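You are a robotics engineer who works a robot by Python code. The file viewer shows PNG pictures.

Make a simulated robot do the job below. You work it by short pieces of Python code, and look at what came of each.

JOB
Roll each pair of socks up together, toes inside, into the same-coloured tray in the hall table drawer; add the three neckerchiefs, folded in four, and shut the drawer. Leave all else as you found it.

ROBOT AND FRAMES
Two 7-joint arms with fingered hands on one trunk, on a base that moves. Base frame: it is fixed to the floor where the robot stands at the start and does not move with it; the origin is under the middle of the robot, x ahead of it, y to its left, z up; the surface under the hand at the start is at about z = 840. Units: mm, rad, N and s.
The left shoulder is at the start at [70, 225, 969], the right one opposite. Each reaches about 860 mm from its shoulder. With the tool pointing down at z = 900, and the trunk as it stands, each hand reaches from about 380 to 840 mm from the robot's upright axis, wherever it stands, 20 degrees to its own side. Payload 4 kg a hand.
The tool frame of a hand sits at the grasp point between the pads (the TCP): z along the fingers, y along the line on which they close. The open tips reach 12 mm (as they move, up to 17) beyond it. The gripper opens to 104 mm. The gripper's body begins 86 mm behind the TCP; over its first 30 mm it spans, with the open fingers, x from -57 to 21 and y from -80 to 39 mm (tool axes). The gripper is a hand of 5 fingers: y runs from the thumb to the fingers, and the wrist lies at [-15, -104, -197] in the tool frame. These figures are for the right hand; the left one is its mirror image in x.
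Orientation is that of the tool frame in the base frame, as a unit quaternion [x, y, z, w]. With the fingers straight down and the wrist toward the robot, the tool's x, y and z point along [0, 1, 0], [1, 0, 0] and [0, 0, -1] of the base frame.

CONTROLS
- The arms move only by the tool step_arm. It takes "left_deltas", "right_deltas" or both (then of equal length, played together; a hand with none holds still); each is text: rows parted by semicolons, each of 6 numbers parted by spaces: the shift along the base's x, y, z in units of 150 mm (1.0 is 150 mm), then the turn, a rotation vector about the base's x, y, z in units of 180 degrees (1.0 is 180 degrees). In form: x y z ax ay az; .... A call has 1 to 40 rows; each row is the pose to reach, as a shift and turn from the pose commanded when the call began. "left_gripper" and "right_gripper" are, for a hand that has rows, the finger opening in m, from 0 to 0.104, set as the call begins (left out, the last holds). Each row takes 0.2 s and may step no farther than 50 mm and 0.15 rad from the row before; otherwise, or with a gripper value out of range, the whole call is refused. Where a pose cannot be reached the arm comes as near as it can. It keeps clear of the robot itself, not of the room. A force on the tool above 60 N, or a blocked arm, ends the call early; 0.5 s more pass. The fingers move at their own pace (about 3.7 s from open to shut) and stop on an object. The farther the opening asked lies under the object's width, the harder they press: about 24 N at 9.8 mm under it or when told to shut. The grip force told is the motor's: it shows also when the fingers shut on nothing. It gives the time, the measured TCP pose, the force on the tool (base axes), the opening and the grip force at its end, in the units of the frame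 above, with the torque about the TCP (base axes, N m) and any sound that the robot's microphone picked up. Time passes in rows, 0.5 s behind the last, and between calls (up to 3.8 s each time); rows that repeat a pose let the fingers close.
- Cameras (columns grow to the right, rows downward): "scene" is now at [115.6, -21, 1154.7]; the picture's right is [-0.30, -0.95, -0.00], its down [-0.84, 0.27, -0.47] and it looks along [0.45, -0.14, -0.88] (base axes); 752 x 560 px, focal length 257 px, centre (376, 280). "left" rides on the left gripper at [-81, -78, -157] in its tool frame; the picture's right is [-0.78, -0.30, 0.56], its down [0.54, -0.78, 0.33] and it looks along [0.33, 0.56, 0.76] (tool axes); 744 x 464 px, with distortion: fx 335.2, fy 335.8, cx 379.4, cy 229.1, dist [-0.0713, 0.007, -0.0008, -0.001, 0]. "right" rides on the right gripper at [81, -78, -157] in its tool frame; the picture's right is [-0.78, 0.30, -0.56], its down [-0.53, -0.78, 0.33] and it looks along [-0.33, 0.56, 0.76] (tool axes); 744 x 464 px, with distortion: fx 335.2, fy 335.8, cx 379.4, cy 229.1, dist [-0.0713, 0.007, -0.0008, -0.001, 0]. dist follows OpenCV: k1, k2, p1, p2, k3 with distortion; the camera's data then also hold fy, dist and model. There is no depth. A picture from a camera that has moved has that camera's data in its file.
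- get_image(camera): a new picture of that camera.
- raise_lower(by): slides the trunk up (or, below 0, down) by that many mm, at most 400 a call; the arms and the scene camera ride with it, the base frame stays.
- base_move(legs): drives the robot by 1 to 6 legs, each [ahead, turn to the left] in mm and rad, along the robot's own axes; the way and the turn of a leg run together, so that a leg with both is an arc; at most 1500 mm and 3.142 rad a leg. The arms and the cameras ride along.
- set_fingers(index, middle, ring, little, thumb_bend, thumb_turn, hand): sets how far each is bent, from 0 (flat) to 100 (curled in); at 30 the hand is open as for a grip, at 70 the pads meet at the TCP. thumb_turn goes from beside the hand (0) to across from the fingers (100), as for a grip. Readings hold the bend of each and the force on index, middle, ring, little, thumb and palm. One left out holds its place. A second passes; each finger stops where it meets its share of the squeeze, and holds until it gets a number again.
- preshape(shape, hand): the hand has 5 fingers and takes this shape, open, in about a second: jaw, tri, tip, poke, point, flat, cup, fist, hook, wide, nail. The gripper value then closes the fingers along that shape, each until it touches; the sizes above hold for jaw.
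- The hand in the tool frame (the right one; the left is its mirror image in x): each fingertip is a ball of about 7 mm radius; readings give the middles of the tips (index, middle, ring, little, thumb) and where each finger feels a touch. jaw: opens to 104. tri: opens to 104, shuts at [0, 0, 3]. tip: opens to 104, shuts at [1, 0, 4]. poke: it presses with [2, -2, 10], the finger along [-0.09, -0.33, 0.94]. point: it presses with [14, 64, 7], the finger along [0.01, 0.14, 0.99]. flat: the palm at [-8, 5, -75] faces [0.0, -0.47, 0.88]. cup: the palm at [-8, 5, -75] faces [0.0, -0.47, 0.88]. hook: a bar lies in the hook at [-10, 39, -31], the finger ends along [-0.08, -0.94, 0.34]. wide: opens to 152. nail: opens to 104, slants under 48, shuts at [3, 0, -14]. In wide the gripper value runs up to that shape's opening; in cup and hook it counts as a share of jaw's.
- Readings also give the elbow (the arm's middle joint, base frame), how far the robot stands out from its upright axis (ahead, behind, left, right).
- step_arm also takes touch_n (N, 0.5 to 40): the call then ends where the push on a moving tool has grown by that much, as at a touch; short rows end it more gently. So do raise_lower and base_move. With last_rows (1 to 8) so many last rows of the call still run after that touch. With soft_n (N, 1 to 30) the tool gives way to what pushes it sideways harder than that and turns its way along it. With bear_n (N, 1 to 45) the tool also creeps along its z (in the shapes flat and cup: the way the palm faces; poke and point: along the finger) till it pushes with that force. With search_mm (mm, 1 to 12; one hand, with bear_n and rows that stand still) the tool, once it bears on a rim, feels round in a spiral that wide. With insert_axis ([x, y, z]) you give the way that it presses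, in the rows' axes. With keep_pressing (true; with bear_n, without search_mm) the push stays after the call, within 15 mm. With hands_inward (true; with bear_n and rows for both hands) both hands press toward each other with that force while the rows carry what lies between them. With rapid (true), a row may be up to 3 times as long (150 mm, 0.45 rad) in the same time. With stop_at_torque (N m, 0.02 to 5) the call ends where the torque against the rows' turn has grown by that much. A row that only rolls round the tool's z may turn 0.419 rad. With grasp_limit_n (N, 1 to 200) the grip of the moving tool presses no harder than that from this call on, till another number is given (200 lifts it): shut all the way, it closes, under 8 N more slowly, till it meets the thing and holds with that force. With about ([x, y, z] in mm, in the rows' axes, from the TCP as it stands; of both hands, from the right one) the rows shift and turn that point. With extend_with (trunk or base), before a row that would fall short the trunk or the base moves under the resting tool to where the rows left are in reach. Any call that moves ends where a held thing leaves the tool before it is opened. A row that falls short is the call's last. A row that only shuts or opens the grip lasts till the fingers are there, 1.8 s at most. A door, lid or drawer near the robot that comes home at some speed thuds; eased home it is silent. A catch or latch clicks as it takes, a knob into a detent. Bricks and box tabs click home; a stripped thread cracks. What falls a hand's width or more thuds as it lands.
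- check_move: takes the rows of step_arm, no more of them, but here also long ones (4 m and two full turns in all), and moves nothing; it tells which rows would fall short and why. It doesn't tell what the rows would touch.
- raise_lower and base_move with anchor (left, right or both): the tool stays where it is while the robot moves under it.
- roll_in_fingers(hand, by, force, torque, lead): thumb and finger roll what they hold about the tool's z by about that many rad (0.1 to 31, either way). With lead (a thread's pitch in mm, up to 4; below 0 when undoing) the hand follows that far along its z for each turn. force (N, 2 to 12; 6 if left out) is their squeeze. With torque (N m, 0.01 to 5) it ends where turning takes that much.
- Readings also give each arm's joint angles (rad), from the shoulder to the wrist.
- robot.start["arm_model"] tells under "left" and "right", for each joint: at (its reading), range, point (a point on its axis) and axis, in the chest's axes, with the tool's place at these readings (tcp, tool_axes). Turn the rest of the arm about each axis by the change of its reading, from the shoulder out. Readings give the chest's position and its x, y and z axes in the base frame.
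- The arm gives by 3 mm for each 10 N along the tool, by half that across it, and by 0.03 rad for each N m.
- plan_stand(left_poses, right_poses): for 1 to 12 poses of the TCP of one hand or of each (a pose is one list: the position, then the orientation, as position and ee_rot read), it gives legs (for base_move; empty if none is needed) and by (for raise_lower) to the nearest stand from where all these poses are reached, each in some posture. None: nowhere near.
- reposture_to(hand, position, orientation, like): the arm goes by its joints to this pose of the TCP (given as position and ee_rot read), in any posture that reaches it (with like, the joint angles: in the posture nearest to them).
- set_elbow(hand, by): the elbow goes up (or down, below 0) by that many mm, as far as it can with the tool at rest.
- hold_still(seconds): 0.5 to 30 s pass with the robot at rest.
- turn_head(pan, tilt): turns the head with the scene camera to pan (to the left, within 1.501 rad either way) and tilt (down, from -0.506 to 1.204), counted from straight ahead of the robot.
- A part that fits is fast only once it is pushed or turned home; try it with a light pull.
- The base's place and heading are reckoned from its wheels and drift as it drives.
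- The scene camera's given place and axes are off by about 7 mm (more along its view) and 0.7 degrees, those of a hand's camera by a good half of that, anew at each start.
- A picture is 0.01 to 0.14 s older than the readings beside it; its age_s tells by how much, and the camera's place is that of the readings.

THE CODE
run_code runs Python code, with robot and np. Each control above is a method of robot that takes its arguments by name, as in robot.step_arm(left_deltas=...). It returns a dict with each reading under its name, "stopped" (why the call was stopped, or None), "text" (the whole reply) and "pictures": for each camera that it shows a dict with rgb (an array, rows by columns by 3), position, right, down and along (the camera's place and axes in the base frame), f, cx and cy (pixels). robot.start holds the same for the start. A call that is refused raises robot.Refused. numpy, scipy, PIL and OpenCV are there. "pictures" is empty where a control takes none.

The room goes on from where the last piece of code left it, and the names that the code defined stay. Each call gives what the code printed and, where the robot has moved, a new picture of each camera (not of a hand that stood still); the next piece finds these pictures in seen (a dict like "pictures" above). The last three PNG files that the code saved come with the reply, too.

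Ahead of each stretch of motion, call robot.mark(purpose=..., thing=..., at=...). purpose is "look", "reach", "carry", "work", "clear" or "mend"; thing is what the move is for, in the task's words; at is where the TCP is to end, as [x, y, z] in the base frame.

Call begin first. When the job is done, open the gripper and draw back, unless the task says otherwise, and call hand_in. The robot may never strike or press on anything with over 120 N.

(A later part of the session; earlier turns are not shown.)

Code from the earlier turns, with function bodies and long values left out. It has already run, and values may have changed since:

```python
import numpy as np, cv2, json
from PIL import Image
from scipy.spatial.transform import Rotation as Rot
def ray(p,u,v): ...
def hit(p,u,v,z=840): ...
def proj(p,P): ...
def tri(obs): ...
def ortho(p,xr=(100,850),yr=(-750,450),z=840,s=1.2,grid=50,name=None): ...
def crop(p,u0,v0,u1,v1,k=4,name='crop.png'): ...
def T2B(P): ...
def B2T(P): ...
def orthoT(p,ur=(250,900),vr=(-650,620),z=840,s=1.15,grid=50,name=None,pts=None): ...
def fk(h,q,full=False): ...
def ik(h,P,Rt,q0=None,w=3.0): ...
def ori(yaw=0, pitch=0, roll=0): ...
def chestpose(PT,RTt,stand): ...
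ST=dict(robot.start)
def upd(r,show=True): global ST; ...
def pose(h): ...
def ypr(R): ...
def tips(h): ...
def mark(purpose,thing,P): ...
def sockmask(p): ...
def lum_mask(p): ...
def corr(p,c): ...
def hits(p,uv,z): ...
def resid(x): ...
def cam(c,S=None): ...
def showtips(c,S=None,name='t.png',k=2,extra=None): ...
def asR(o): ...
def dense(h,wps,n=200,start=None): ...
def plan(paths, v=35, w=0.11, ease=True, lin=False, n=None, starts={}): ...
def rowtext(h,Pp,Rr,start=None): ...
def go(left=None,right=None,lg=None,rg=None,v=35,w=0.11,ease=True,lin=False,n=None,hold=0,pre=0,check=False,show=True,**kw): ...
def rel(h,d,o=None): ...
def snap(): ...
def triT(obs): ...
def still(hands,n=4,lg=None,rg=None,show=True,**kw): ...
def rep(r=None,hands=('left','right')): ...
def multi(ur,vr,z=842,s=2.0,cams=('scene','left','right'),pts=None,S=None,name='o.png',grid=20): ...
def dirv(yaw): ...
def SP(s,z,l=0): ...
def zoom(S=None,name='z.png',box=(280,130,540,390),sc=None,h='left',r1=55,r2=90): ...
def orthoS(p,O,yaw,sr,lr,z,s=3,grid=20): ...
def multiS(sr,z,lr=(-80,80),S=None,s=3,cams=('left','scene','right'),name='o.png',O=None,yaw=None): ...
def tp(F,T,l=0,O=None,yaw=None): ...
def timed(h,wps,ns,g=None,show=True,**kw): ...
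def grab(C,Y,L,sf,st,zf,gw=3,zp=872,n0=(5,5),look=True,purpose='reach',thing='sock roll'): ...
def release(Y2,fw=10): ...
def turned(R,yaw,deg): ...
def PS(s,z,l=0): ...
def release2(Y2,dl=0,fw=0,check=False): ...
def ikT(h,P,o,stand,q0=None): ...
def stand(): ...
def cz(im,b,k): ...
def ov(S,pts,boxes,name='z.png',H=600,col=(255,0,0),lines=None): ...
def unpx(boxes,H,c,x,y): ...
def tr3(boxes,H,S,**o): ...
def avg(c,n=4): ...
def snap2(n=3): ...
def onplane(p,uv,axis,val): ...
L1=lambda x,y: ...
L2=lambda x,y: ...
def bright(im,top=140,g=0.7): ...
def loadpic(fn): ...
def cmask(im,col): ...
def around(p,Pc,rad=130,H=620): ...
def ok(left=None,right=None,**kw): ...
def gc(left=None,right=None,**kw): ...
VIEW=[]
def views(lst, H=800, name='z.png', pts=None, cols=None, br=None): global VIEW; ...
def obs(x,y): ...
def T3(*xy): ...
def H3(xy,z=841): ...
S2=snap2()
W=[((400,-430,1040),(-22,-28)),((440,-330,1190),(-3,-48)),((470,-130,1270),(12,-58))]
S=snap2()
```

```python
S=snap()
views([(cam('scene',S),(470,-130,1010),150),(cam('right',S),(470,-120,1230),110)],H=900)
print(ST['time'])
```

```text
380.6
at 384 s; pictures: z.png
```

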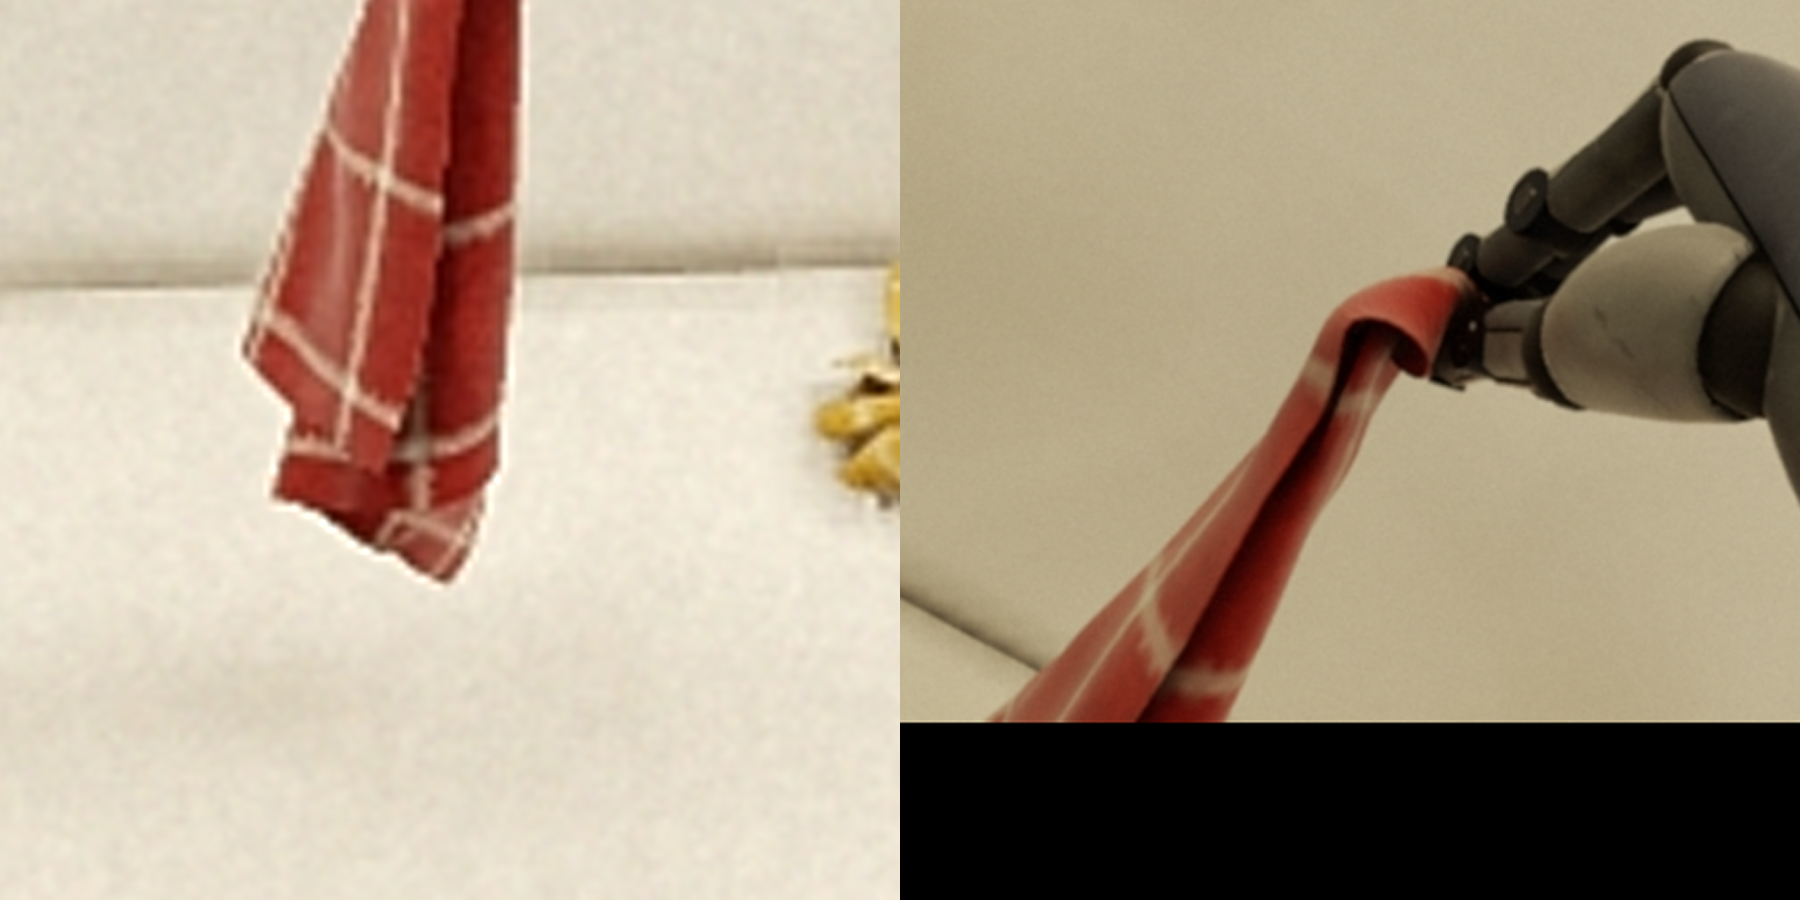

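```python
for xy in ((383,472),(245,355),(452,583),(273,497),(443,205),(380,178)):
    o_=obs(*xy);print(xy,[onplane(o_[0],o_[1:],0,u) for u in (430,460,490)])
WL=[((410,150,985),(-12,-15,-35)),((430,50,985),(0,-5,-80))]
print(ok(left=WL))
R=ori(0,-5,-80);print(R.round(2))
```

```text
(383, 472) [array([ 430. ,  -99.9, 1030.8]), array([ 460. , -106.3, 1009.1]), array([ 490. , -112.6,  987.3])]
(245, 355) [array([ 430. ,  -55. , 1073.1]), array([ 460. ,  -58.5, 1054.1]), array([ 490. ,  -61.9, 1035. ])]
(452, 583) [array([ 430. , -127.4,  986.3]), array([ 460. , -135.6,  961.6]), array([ 490. , -143.7,  937. ])]
(273, 497) [array([ 430. ,  -66.2, 1022.4]), array([ 460. ,  -70.4, 1000.1]), array([490. , -74.6, 977.8])]
(443, 205) [array([ 430. , -107.2, 1118.5]), array([ 460. , -114. , 1102.3]), array([ 490. , -120.9, 1086.1])]
(380, 178) [array([ 430. ,  -89. , 1126.6]), array([ 460. ,  -94.7, 1110.9]), array([ 490. , -100.3, 1095.3])]
True
[[ 0.09  1.    0.02]
 [ 0.17  0.   -0.98]
 [-0.98  0.09 -0.17]]
at 384 s; pictures: scene
```

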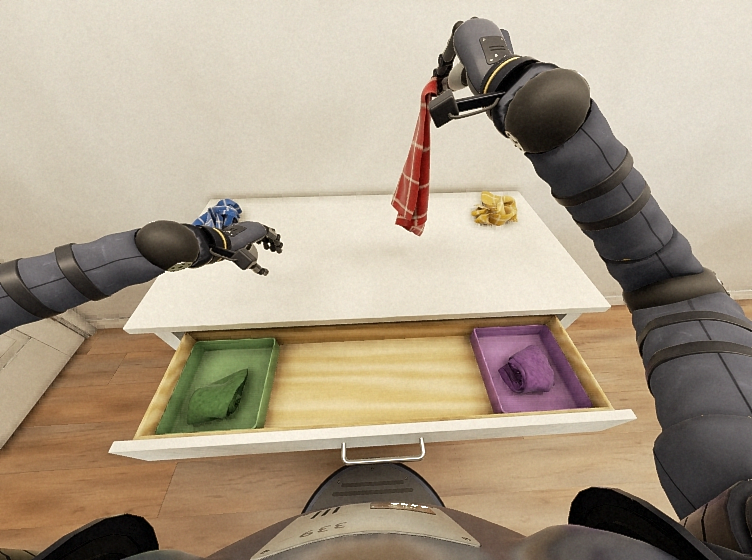

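```python
WL=[((408,150,990),(-12,-15,-35)),((425,45,1010),(0,-5,-80))]
mark('reach','red neckerchief',(450,-100,1020))
r=gc(left=WL,lg=30)
S=snap()
views([(cam('scene',S),(470,-100,1020),130),(cam('left',S),(470,-100,1020),130)],H=900)
```

```text
t 388.1 stopped: None {}
  left P [ 425.3   45.4 1010.4] ypr [  0.4  -5.5 -80.2] F [-3.1  0.3  1.4] w 30.0 gf 0.0 ff [0.1, 0.0, 0.1, 0.1, 0.0, 0.0] q [ 0.92  0.81 -1.13  1.72  1.95 -0.12  0.57]
  rows 15 wall 14s
at 388 s; pictures: scene, left, z.png
```

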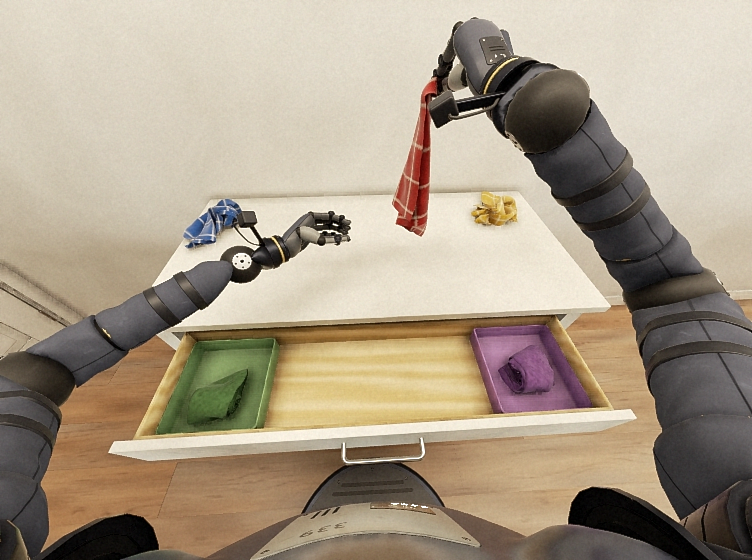

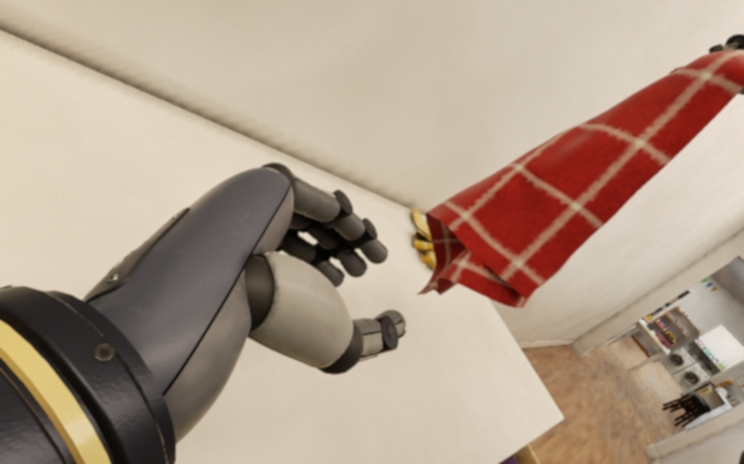

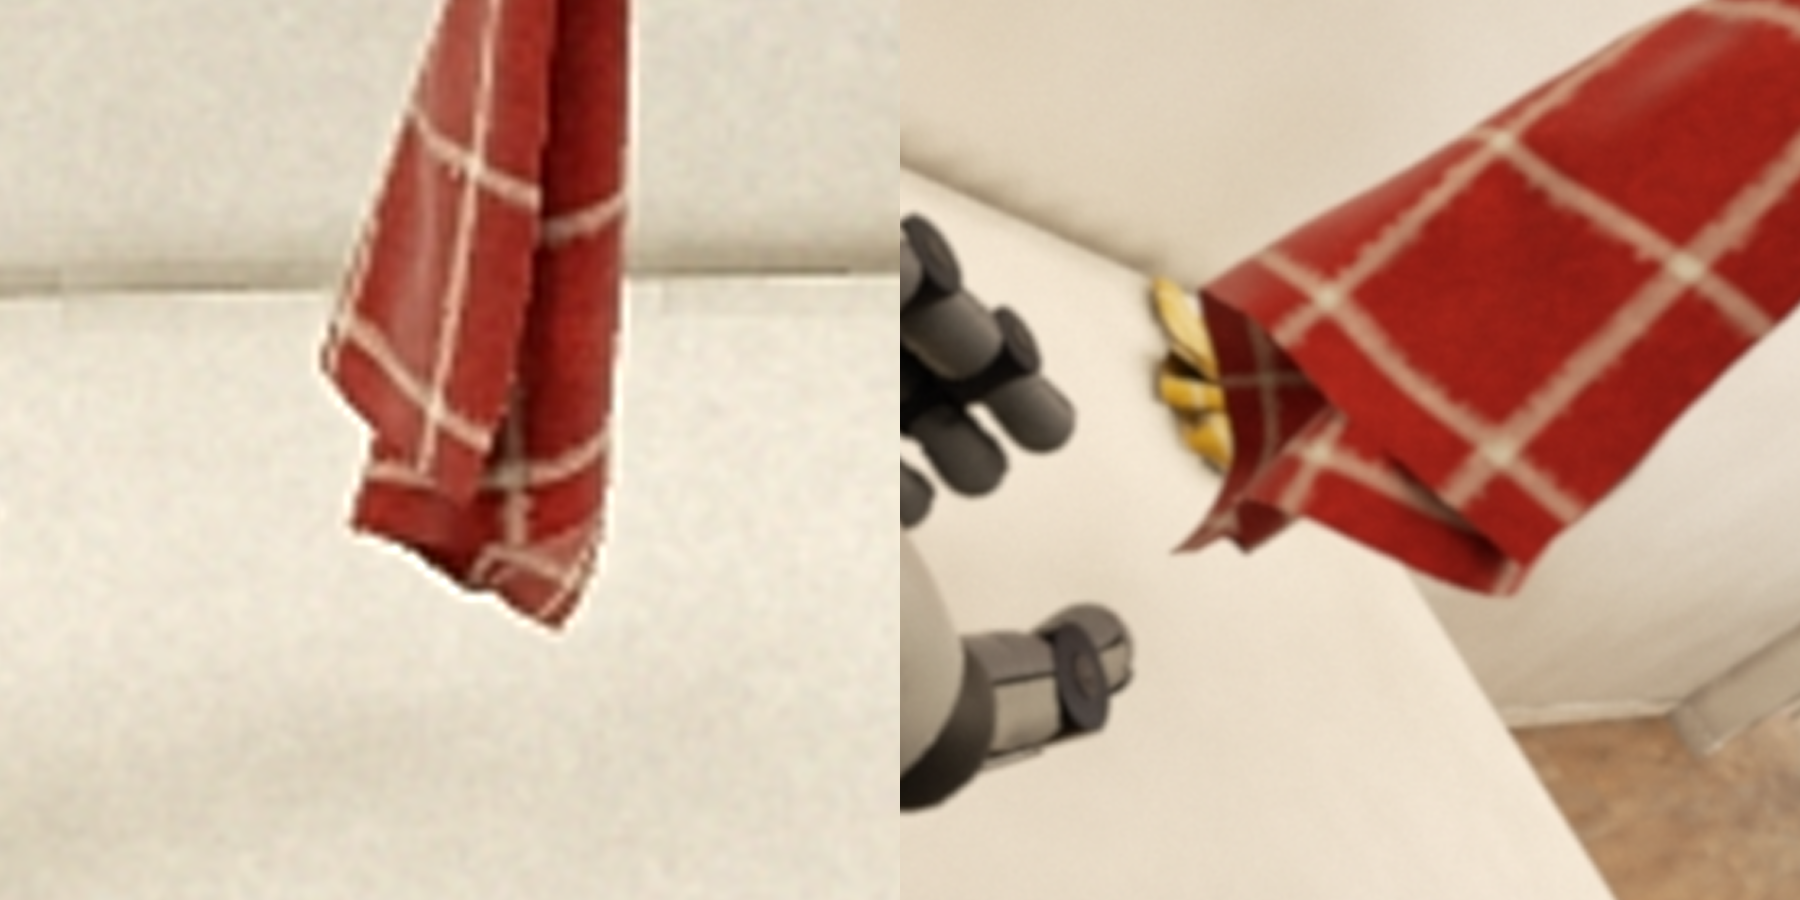

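```python
pts={'tip':((472,503),(1528,567)),'cross':((432,414),(1497,450)),'cross up':((476,170),(1686,268)),'cross left':((345,325),(1328,297)),'edge line':((490,443),(1575,515)),'bottom line':((423,470),(1450,500)),
'fold L':((322,368),(1205,290)),'bottom corner':((562,630),(1175,550)),'inner fold':((352,527),(1512,595))}
for k,v in pts.items(): print(k,T3(*v))
S3=snap()
views([(cam('scene',S3),(470,-100,1020),130),(cam('left',S3),(470,-100,1020),130)],H=900)
```

```text
tip (array([ 412.7,  -96.2, 1043.3]), array([0.2, 0.2]))
cross (array([ 437.7,  -87.6, 1055.3]), array([1.3, 1.3]))
cross up (array([ 447.2,  -93.9, 1117.7]), array([0.7, 0.7]))
cross left (array([ 494.5,  -70.1, 1047.4]), array([1.1, 1.1]))
edge line (array([ 417.1,  -99.8, 1059.3]), array([0.7, 0.7]))
bottom line (array([ 434.8,  -86.3, 1038.9]), array([0.6, 0.6]))
fold L (array([ 522.1,  -67.2, 1018. ]), array([2.8, 2.8]))
bottom corner (array([ 507.4, -152.2,  923.2]), array([1.2, 1.2]))
inner fold (array([ 400.9,  -63.3, 1044.9]), array([0.2, 0.2]))
at 388 s; pictures: z.png
```

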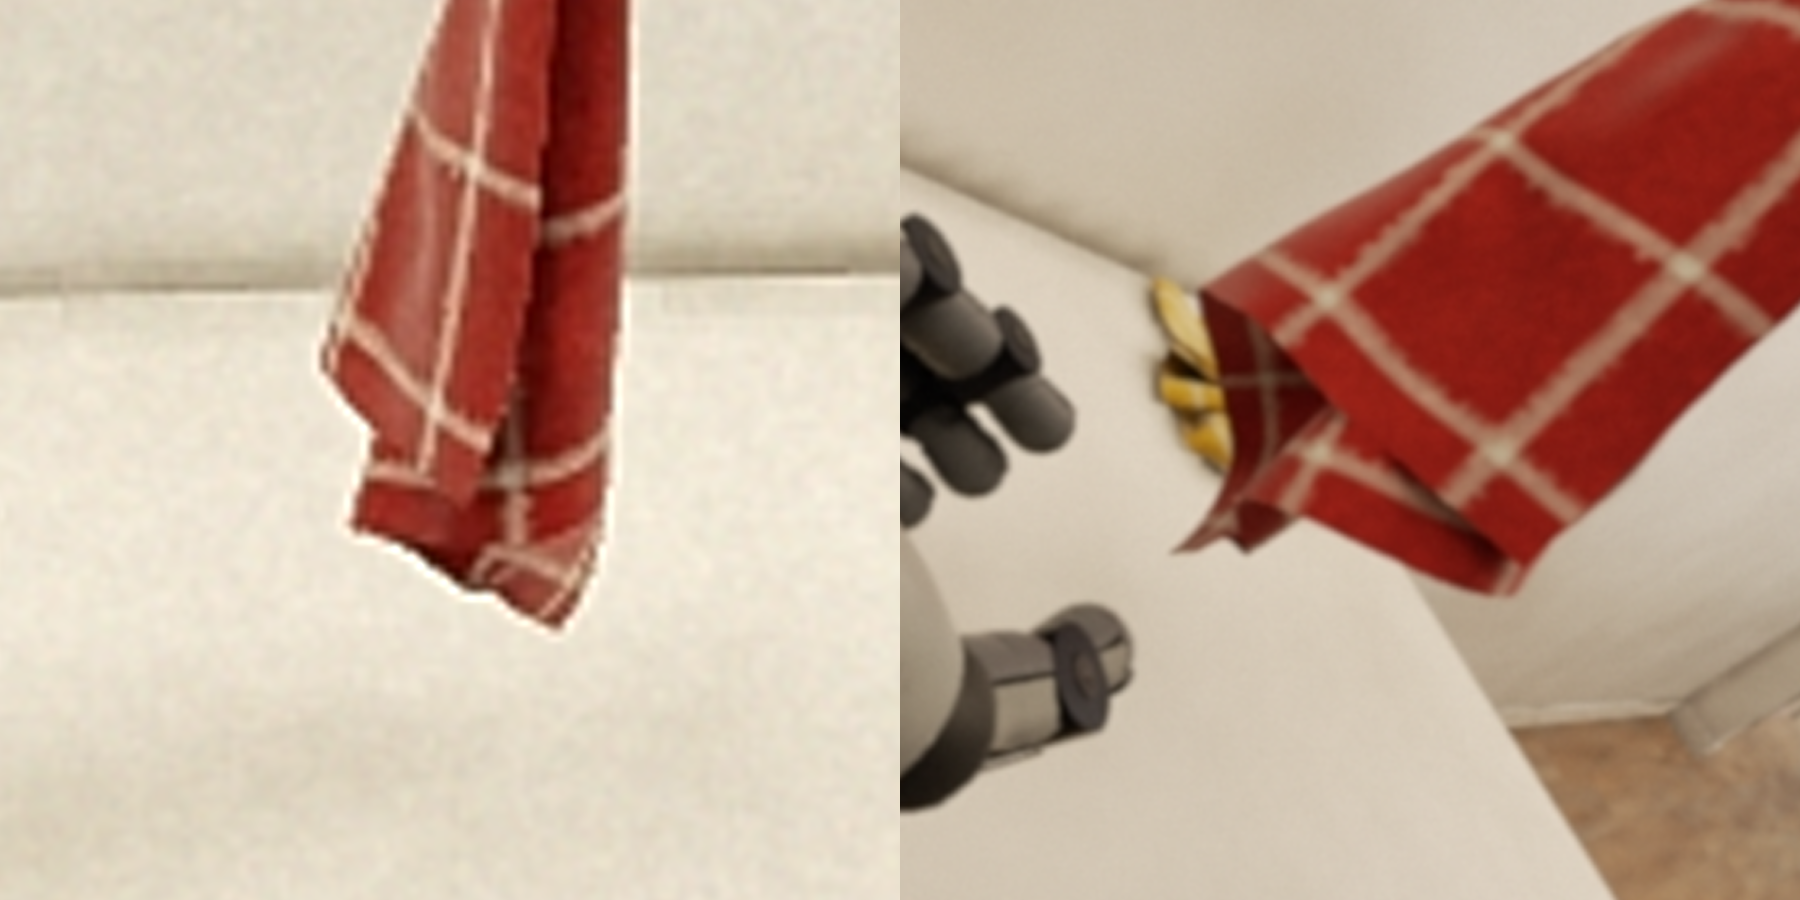

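```python
print(T3((607,470),(1512,595)),T3((352,527),(1245,505)))
WL=[((388,-35,1040),(38,-2,-80)),((378,-98,1060),(66,0,-80)),((402,-103,1062),(70,0,-80))]
print(ok(left=WL+[((433,-92,1060),(70,0,-80))]))
q=np.array(ST['left_joint angles'])
for P_,o_ in WL+[((433,-92,1060),(70,0,-80))]:
    q,e,er,p_=ikT('left',P_,o_,stand(),q);print(q.round(2),round(e,1),p_[3].round(),p_[5].round())
```

```text
(array([ 424.4, -134.7, 1033.3]), array([8.9, 8.9])) (array([464.9, -72.5, 995.8]), array([1.4, 1.4]))
CHECK: left hand would fall short: row 10 (row 10: the arm would meet the robot's body; short by 14.0 mm and 0.087 rad; another posture of the arm reaches the last pose; with extend_with the robot looks for a place from which the rows are in reach)
False
[ 0.46  0.18 -0.79  2.1   2.75  1.09 -0.99] 0.0 [ 227.  271. -287.] [ 358.   51. -111.]
[ 0.61 -0.22 -1.05  1.76  2.21  1.66 -0.72] 0.0 [ 261.  135. -254.] [ 330. -118.  -87.]
[ 0.7  -0.26 -1.06  1.62  2.23  1.7  -0.65] 0.0 [ 280.  124. -234.] [ 355. -138.  -85.]
[ 0.74 -0.23 -1.02  1.57  2.29  1.64 -0.62] 0.0 [ 293.  134. -226.] [ 386. -127.  -87.]
at 388 s; pictures: scene
```

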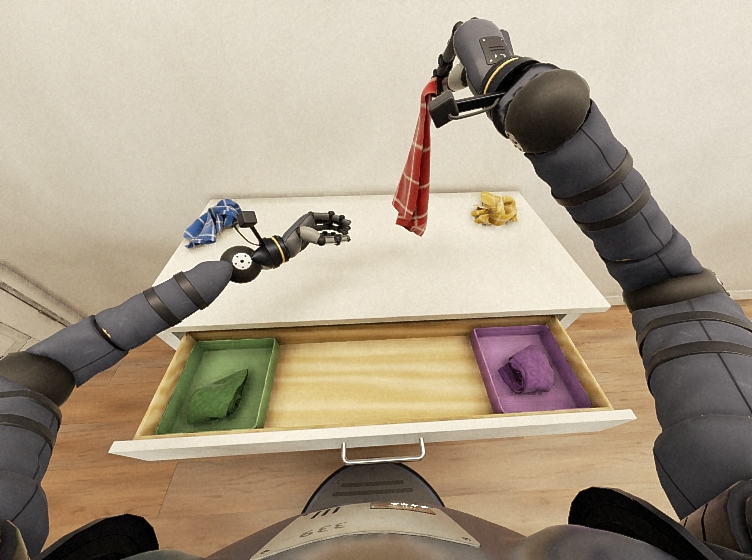

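```python
WR=[((475,-80,1270),(6,-58)),((480,-20,1270),(0,-58))]
WL=[((392,55,1040),(30,-2,-80)),((385,28,1060),(58,0,-80))]
print(ok(left=WL+[((452,27,1060),(58,0,-80))],right=WR+WR[-1:]))
r=gc(left=WL,right=WR,v=14,w=0.09)
r=upd(robot.hold_still(seconds=2.0),False)
S=snap()
views([(cam('scene',S),(470,20,1040),130),(cam('left',S),(450,20,1050),90)],H=900)
```

```text
True
t 391.8 stopped: None {}
  left P [ 384.8   27.9 1059.8] ypr [ 57.8   0.2 -80.2] F [-2.7  1.3  0.1] w 30.0 gf 0.0 ff [0.0, 0.0, 0.1, 0.0, 0.0, 0.1] q [ 0.42  0.08 -0.76  2.17 -0.68 -1.39  2.18]
  right P [ 480.2  -19.7 1269.7] ypr [ -0.3 -58.    0.4] F [-2.1 -2.9 -0.2] w 0.0 gf 24.1 ff [0.0, 0.0, 0.0, 0.0, 0.1, 0.0] q [ 1.37  0.26 -0.95  1.82 -0.09 -1.45  0.98]
  rows 13 wall 20s
at 394 s; pictures: scene, right, left, z.png
```

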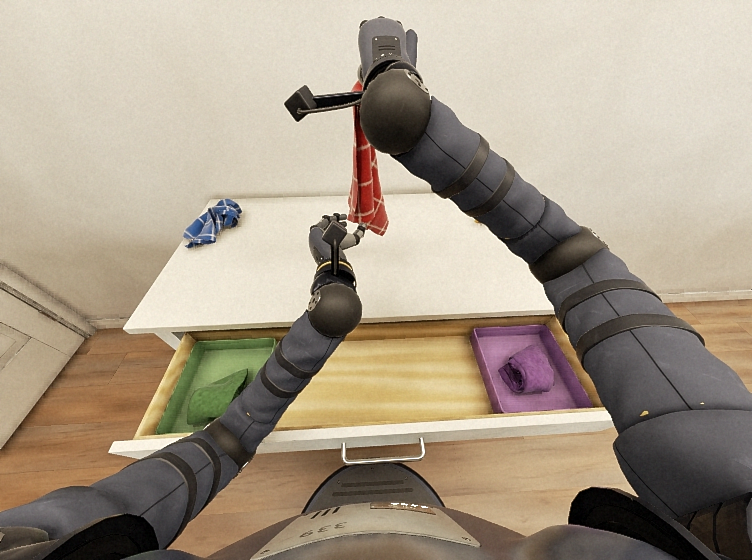

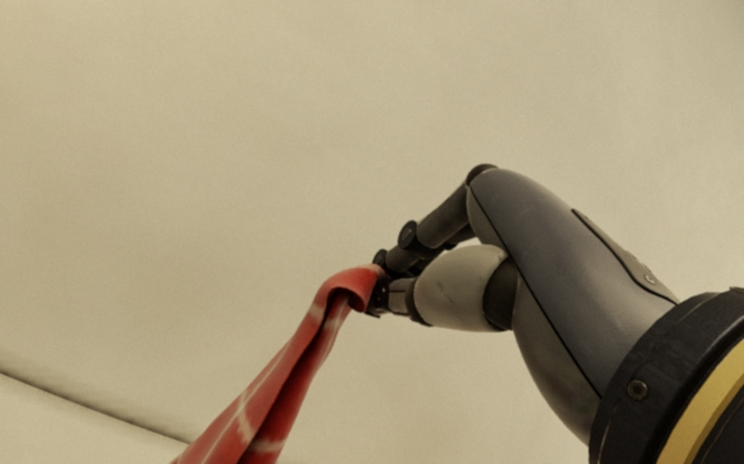

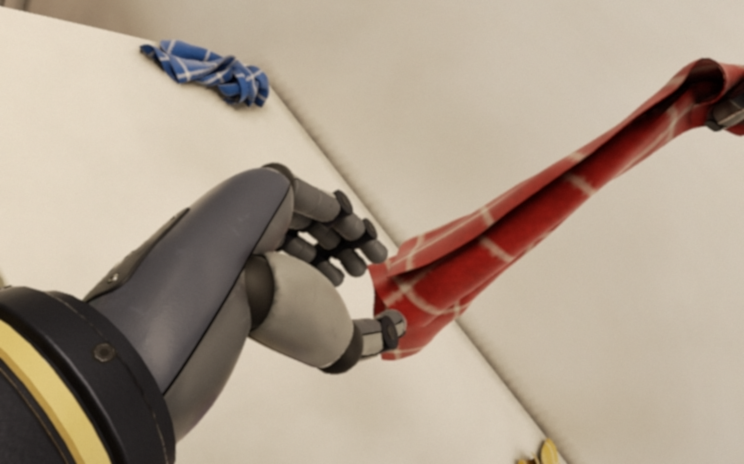

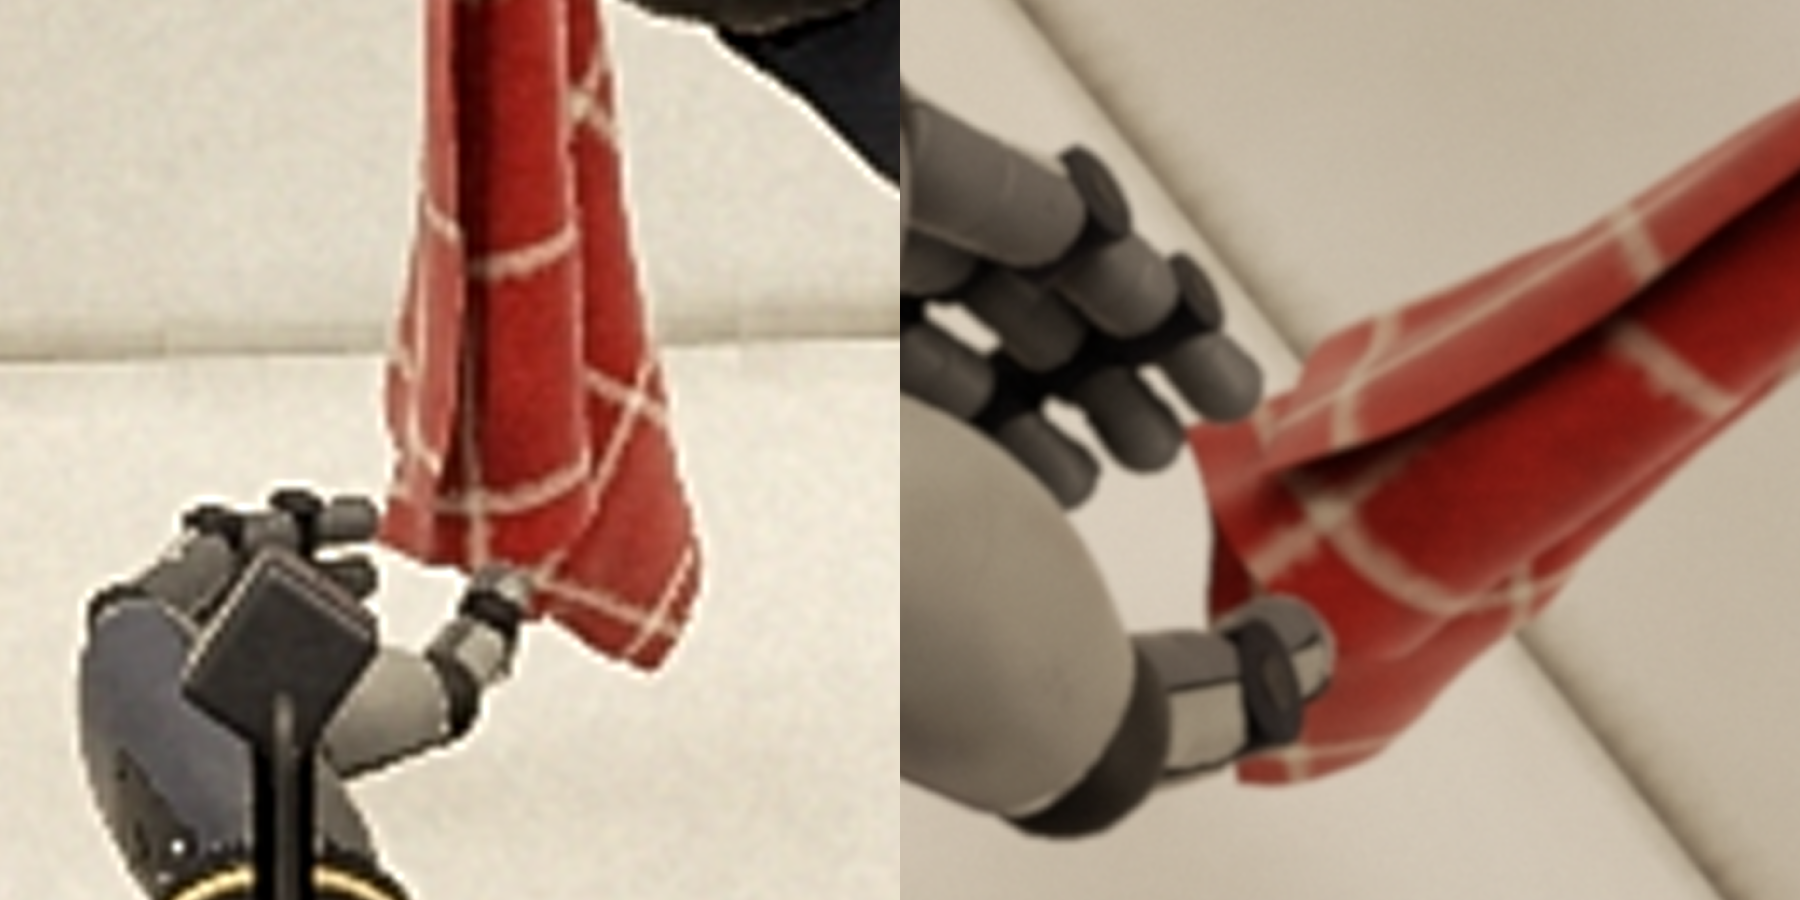

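```python
pts={'tip':((428,528),(1272,478)),'edge line':((438,468),(1348,440)),'edge line2':((460,245),(1650,278)),'inner cross':((472,500),(1328,515)),'inner line2':((480,272),(1612,330)),'inner line2 r':((575,238),(1725,408)),'inner r':((585,468),(1470,612)),'inner bottom':((478,565),(1255,570)),'inner L':((380,540),(1188,430))}
for k,v in pts.items(): print(k,T3(*v))
pred=[np.array([480,-20,0])+Rot.from_euler('z',-12.1,degrees=True).apply(np.array(p_)-[470.1,-129.8,0]) for p_ in ((412.7,-96.2,1043.3),(417.1,-99.8,1059.3),(437.7,-87.6,1055.3),(447.2,-93.9,1117.7),(464.9,-72.5,995.8))]
print(np.round(pred,1))
S=snap()
views([(cam('scene',S),(470,20,1040),130),(cam('left',S),(450,20,1050),90)],H=900,pts=pred)
```

```text
tip (array([ 420.9,   25.7, 1048.6]), array([0.7, 0.7]))
edge line (array([ 431.1,   22.4, 1060.4]), array([0.7, 0.7]))
edge line2 (array([ 435.9,   13.8, 1120.9]), array([0.9, 0.9]))
inner cross (array([ 439.1,   13.3, 1043.6]), array([0.4, 0.4]))
inner line2 (array([ 447.8,    9.2, 1107.2]), array([0.8, 0.8]))
inner line2 r (array([ 455.8,  -15.2, 1112.1]), array([1.2, 1.2]))
inner r (array([ 438.7,  -17.5, 1054.5]), array([0.6, 0.6]))
inner bottom (array([ 436.7,   12.7, 1023.6]), array([0.3, 0.3]))
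inner L (array([487.6,  44.5, 997.5]), array([0.5, 0.5]))
[[ 430.9   24.9 1043.3]
 [ 434.5   20.4 1059.3]
 [ 457.2   28.1 1055.3]
 [ 465.1   19.9 1117.7]
 [ 486.9   37.1  995.8]]
at 394 s; pictures: z.png
```

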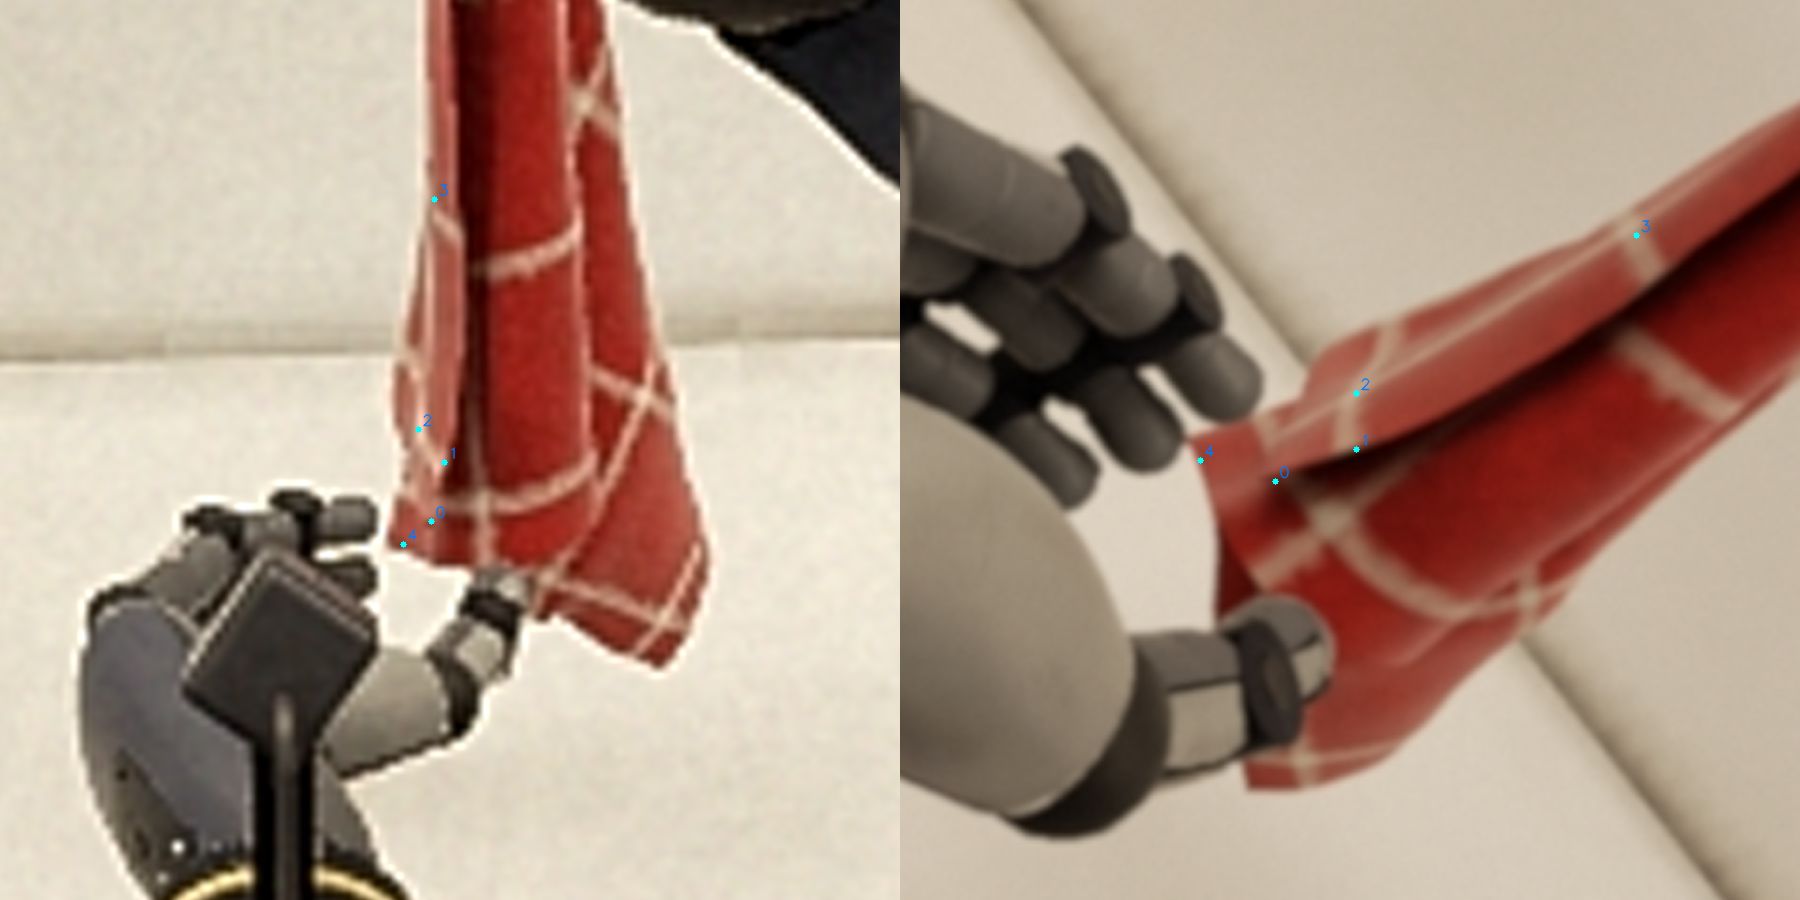

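```python
mark('reach','red neckerchief',(452,28.5,1059))
r=gc(left=[((425,34,1060),(58,0,-80)),((456,37,1059),(58,0,-80))],v=14,lin=True)
S=snap()
r=go(left=[((451,28.5,1059),(58,0,-80))],n=6,ease=False,lin=True,lg=0)
S2=snap()
views([(cam('scene',S),(450,20,1050),90),(cam('left',S),(450,20,1055),70),(cam('scene',S2),(450,20,1050),90),(cam('left',S2),(450,20,1055),70)],H=700,cols=2)
```

```text
t 396.0 stopped: None {}
  left P [ 456.4   36.6 1058.8] ypr [ 58.2   0.2 -80.1] F [-4.1  0.3  0.1] w 30.0 gf 0.1 ff [0.0, 0.0, 0.1, 0.0, 0.0, 0.0] q [ 0.64  0.2  -0.81  1.95 -0.52 -1.35  2.37]
  rows 7 wall 12s
t 397.8 stopped: None {}
  left P [ 451.2   29.3 1059.4] ypr [ 57.8  -0.3 -79.9] F [-2.2  2.8  0.3] w 0.0 gf 23.6 ff [0.0, 0.0, 0.1, 0.0, 0.1, 0.0] q [ 0.64  0.18 -0.82  1.96 -0.53 -1.36  2.35]
  rows 6 wall 10s
at 398 s; pictures: scene, left, z.png
```

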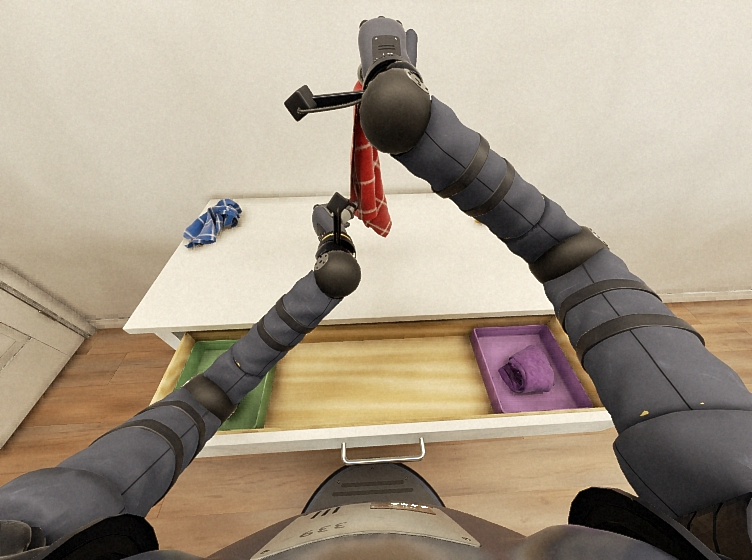

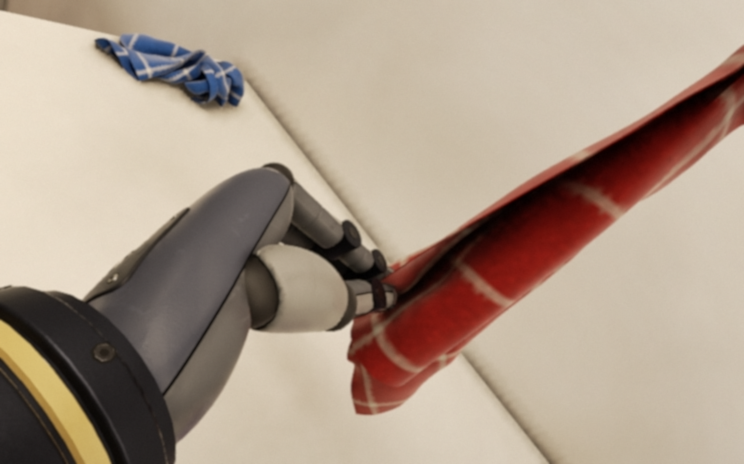

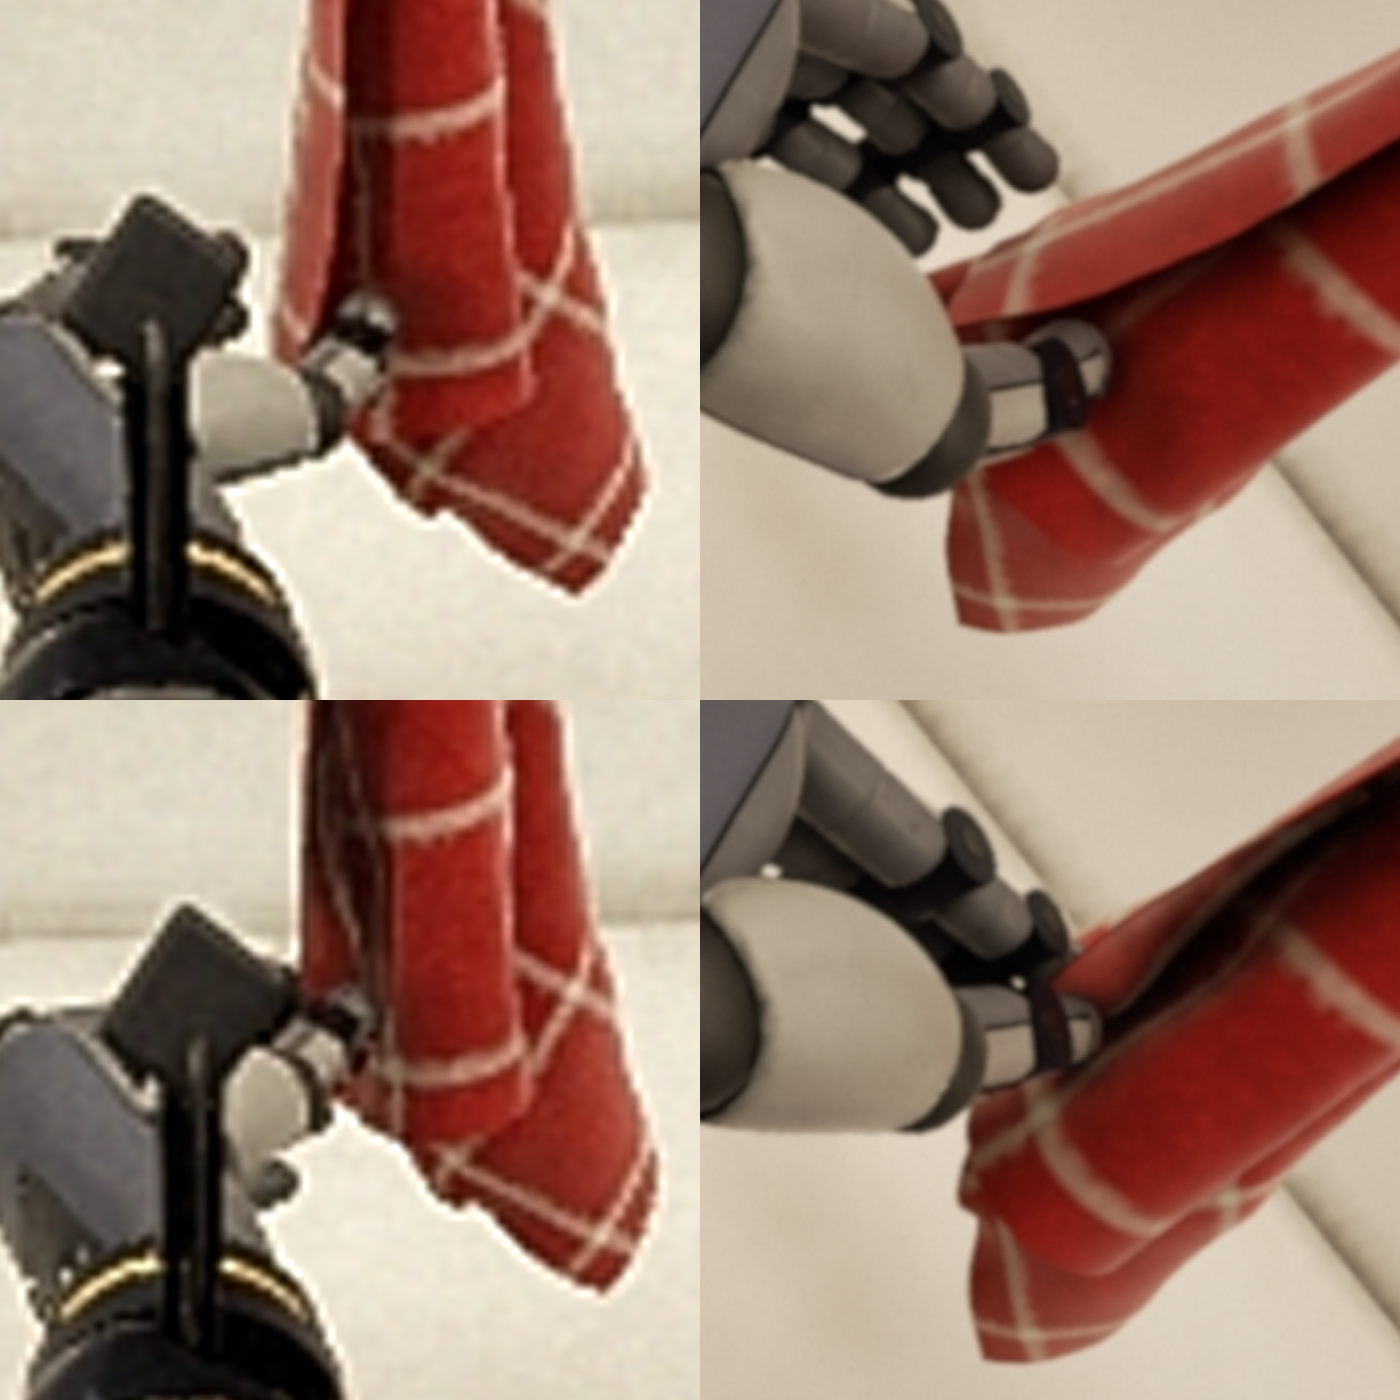

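```python
WL=[((440,72,1085),(32,-14,-55)),((425,98,1130),(-20,-42,0))]
WR=[((460,-68,1222),(10,-52)),((425,-100,1130),(20,-42))]
out=plan({'left':WL,'right':WR},v=20);print(np.linalg.norm(out['left'][0]-out['right'][0],axis=1).round())
mark('work','red neckerchief',WL[-1][0])
r=gc(left=WL,right=WR,v=20)
S=snap()
views([(cam('scene',S),(440,0,1020),200),(cam('left',S),(425,70,1110),110),(cam('right',S),(425,-70,1110),110)],H=660)
```

```text
[215. 210. 206. 203. 201. 199. 196. 194. 193. 193. 193. 194. 195. 196.
 197. 198. 198.]
t 401.9 stopped: None {}
  left P [ 424.7   98.  1129.5] ypr [-19.3 -41.8  -0.2] F [-1.4  1.2 -0.6] w 0.0 gf 24.1 ff [0.1, 0.0, 0.0, 0.0, 0.0, 0.1] q [ 1.19  0.78 -0.98  2.14  0.42 -1.1   0.98]
  right P [ 424.9 -100.1 1129.4] ypr [ 20.  -41.8   0.1] F [-2.5 -0.6 -1.9] w 0.0 gf 24.0 ff [0.0, 0.0, 0.0, 0.0, 0.0, 0.1] q [ 1.06  0.74 -0.81  2.14  0.44 -1.11  0.83]
  rows 17 wall 28s
at 402 s; pictures: scene, right, left, z.png
```

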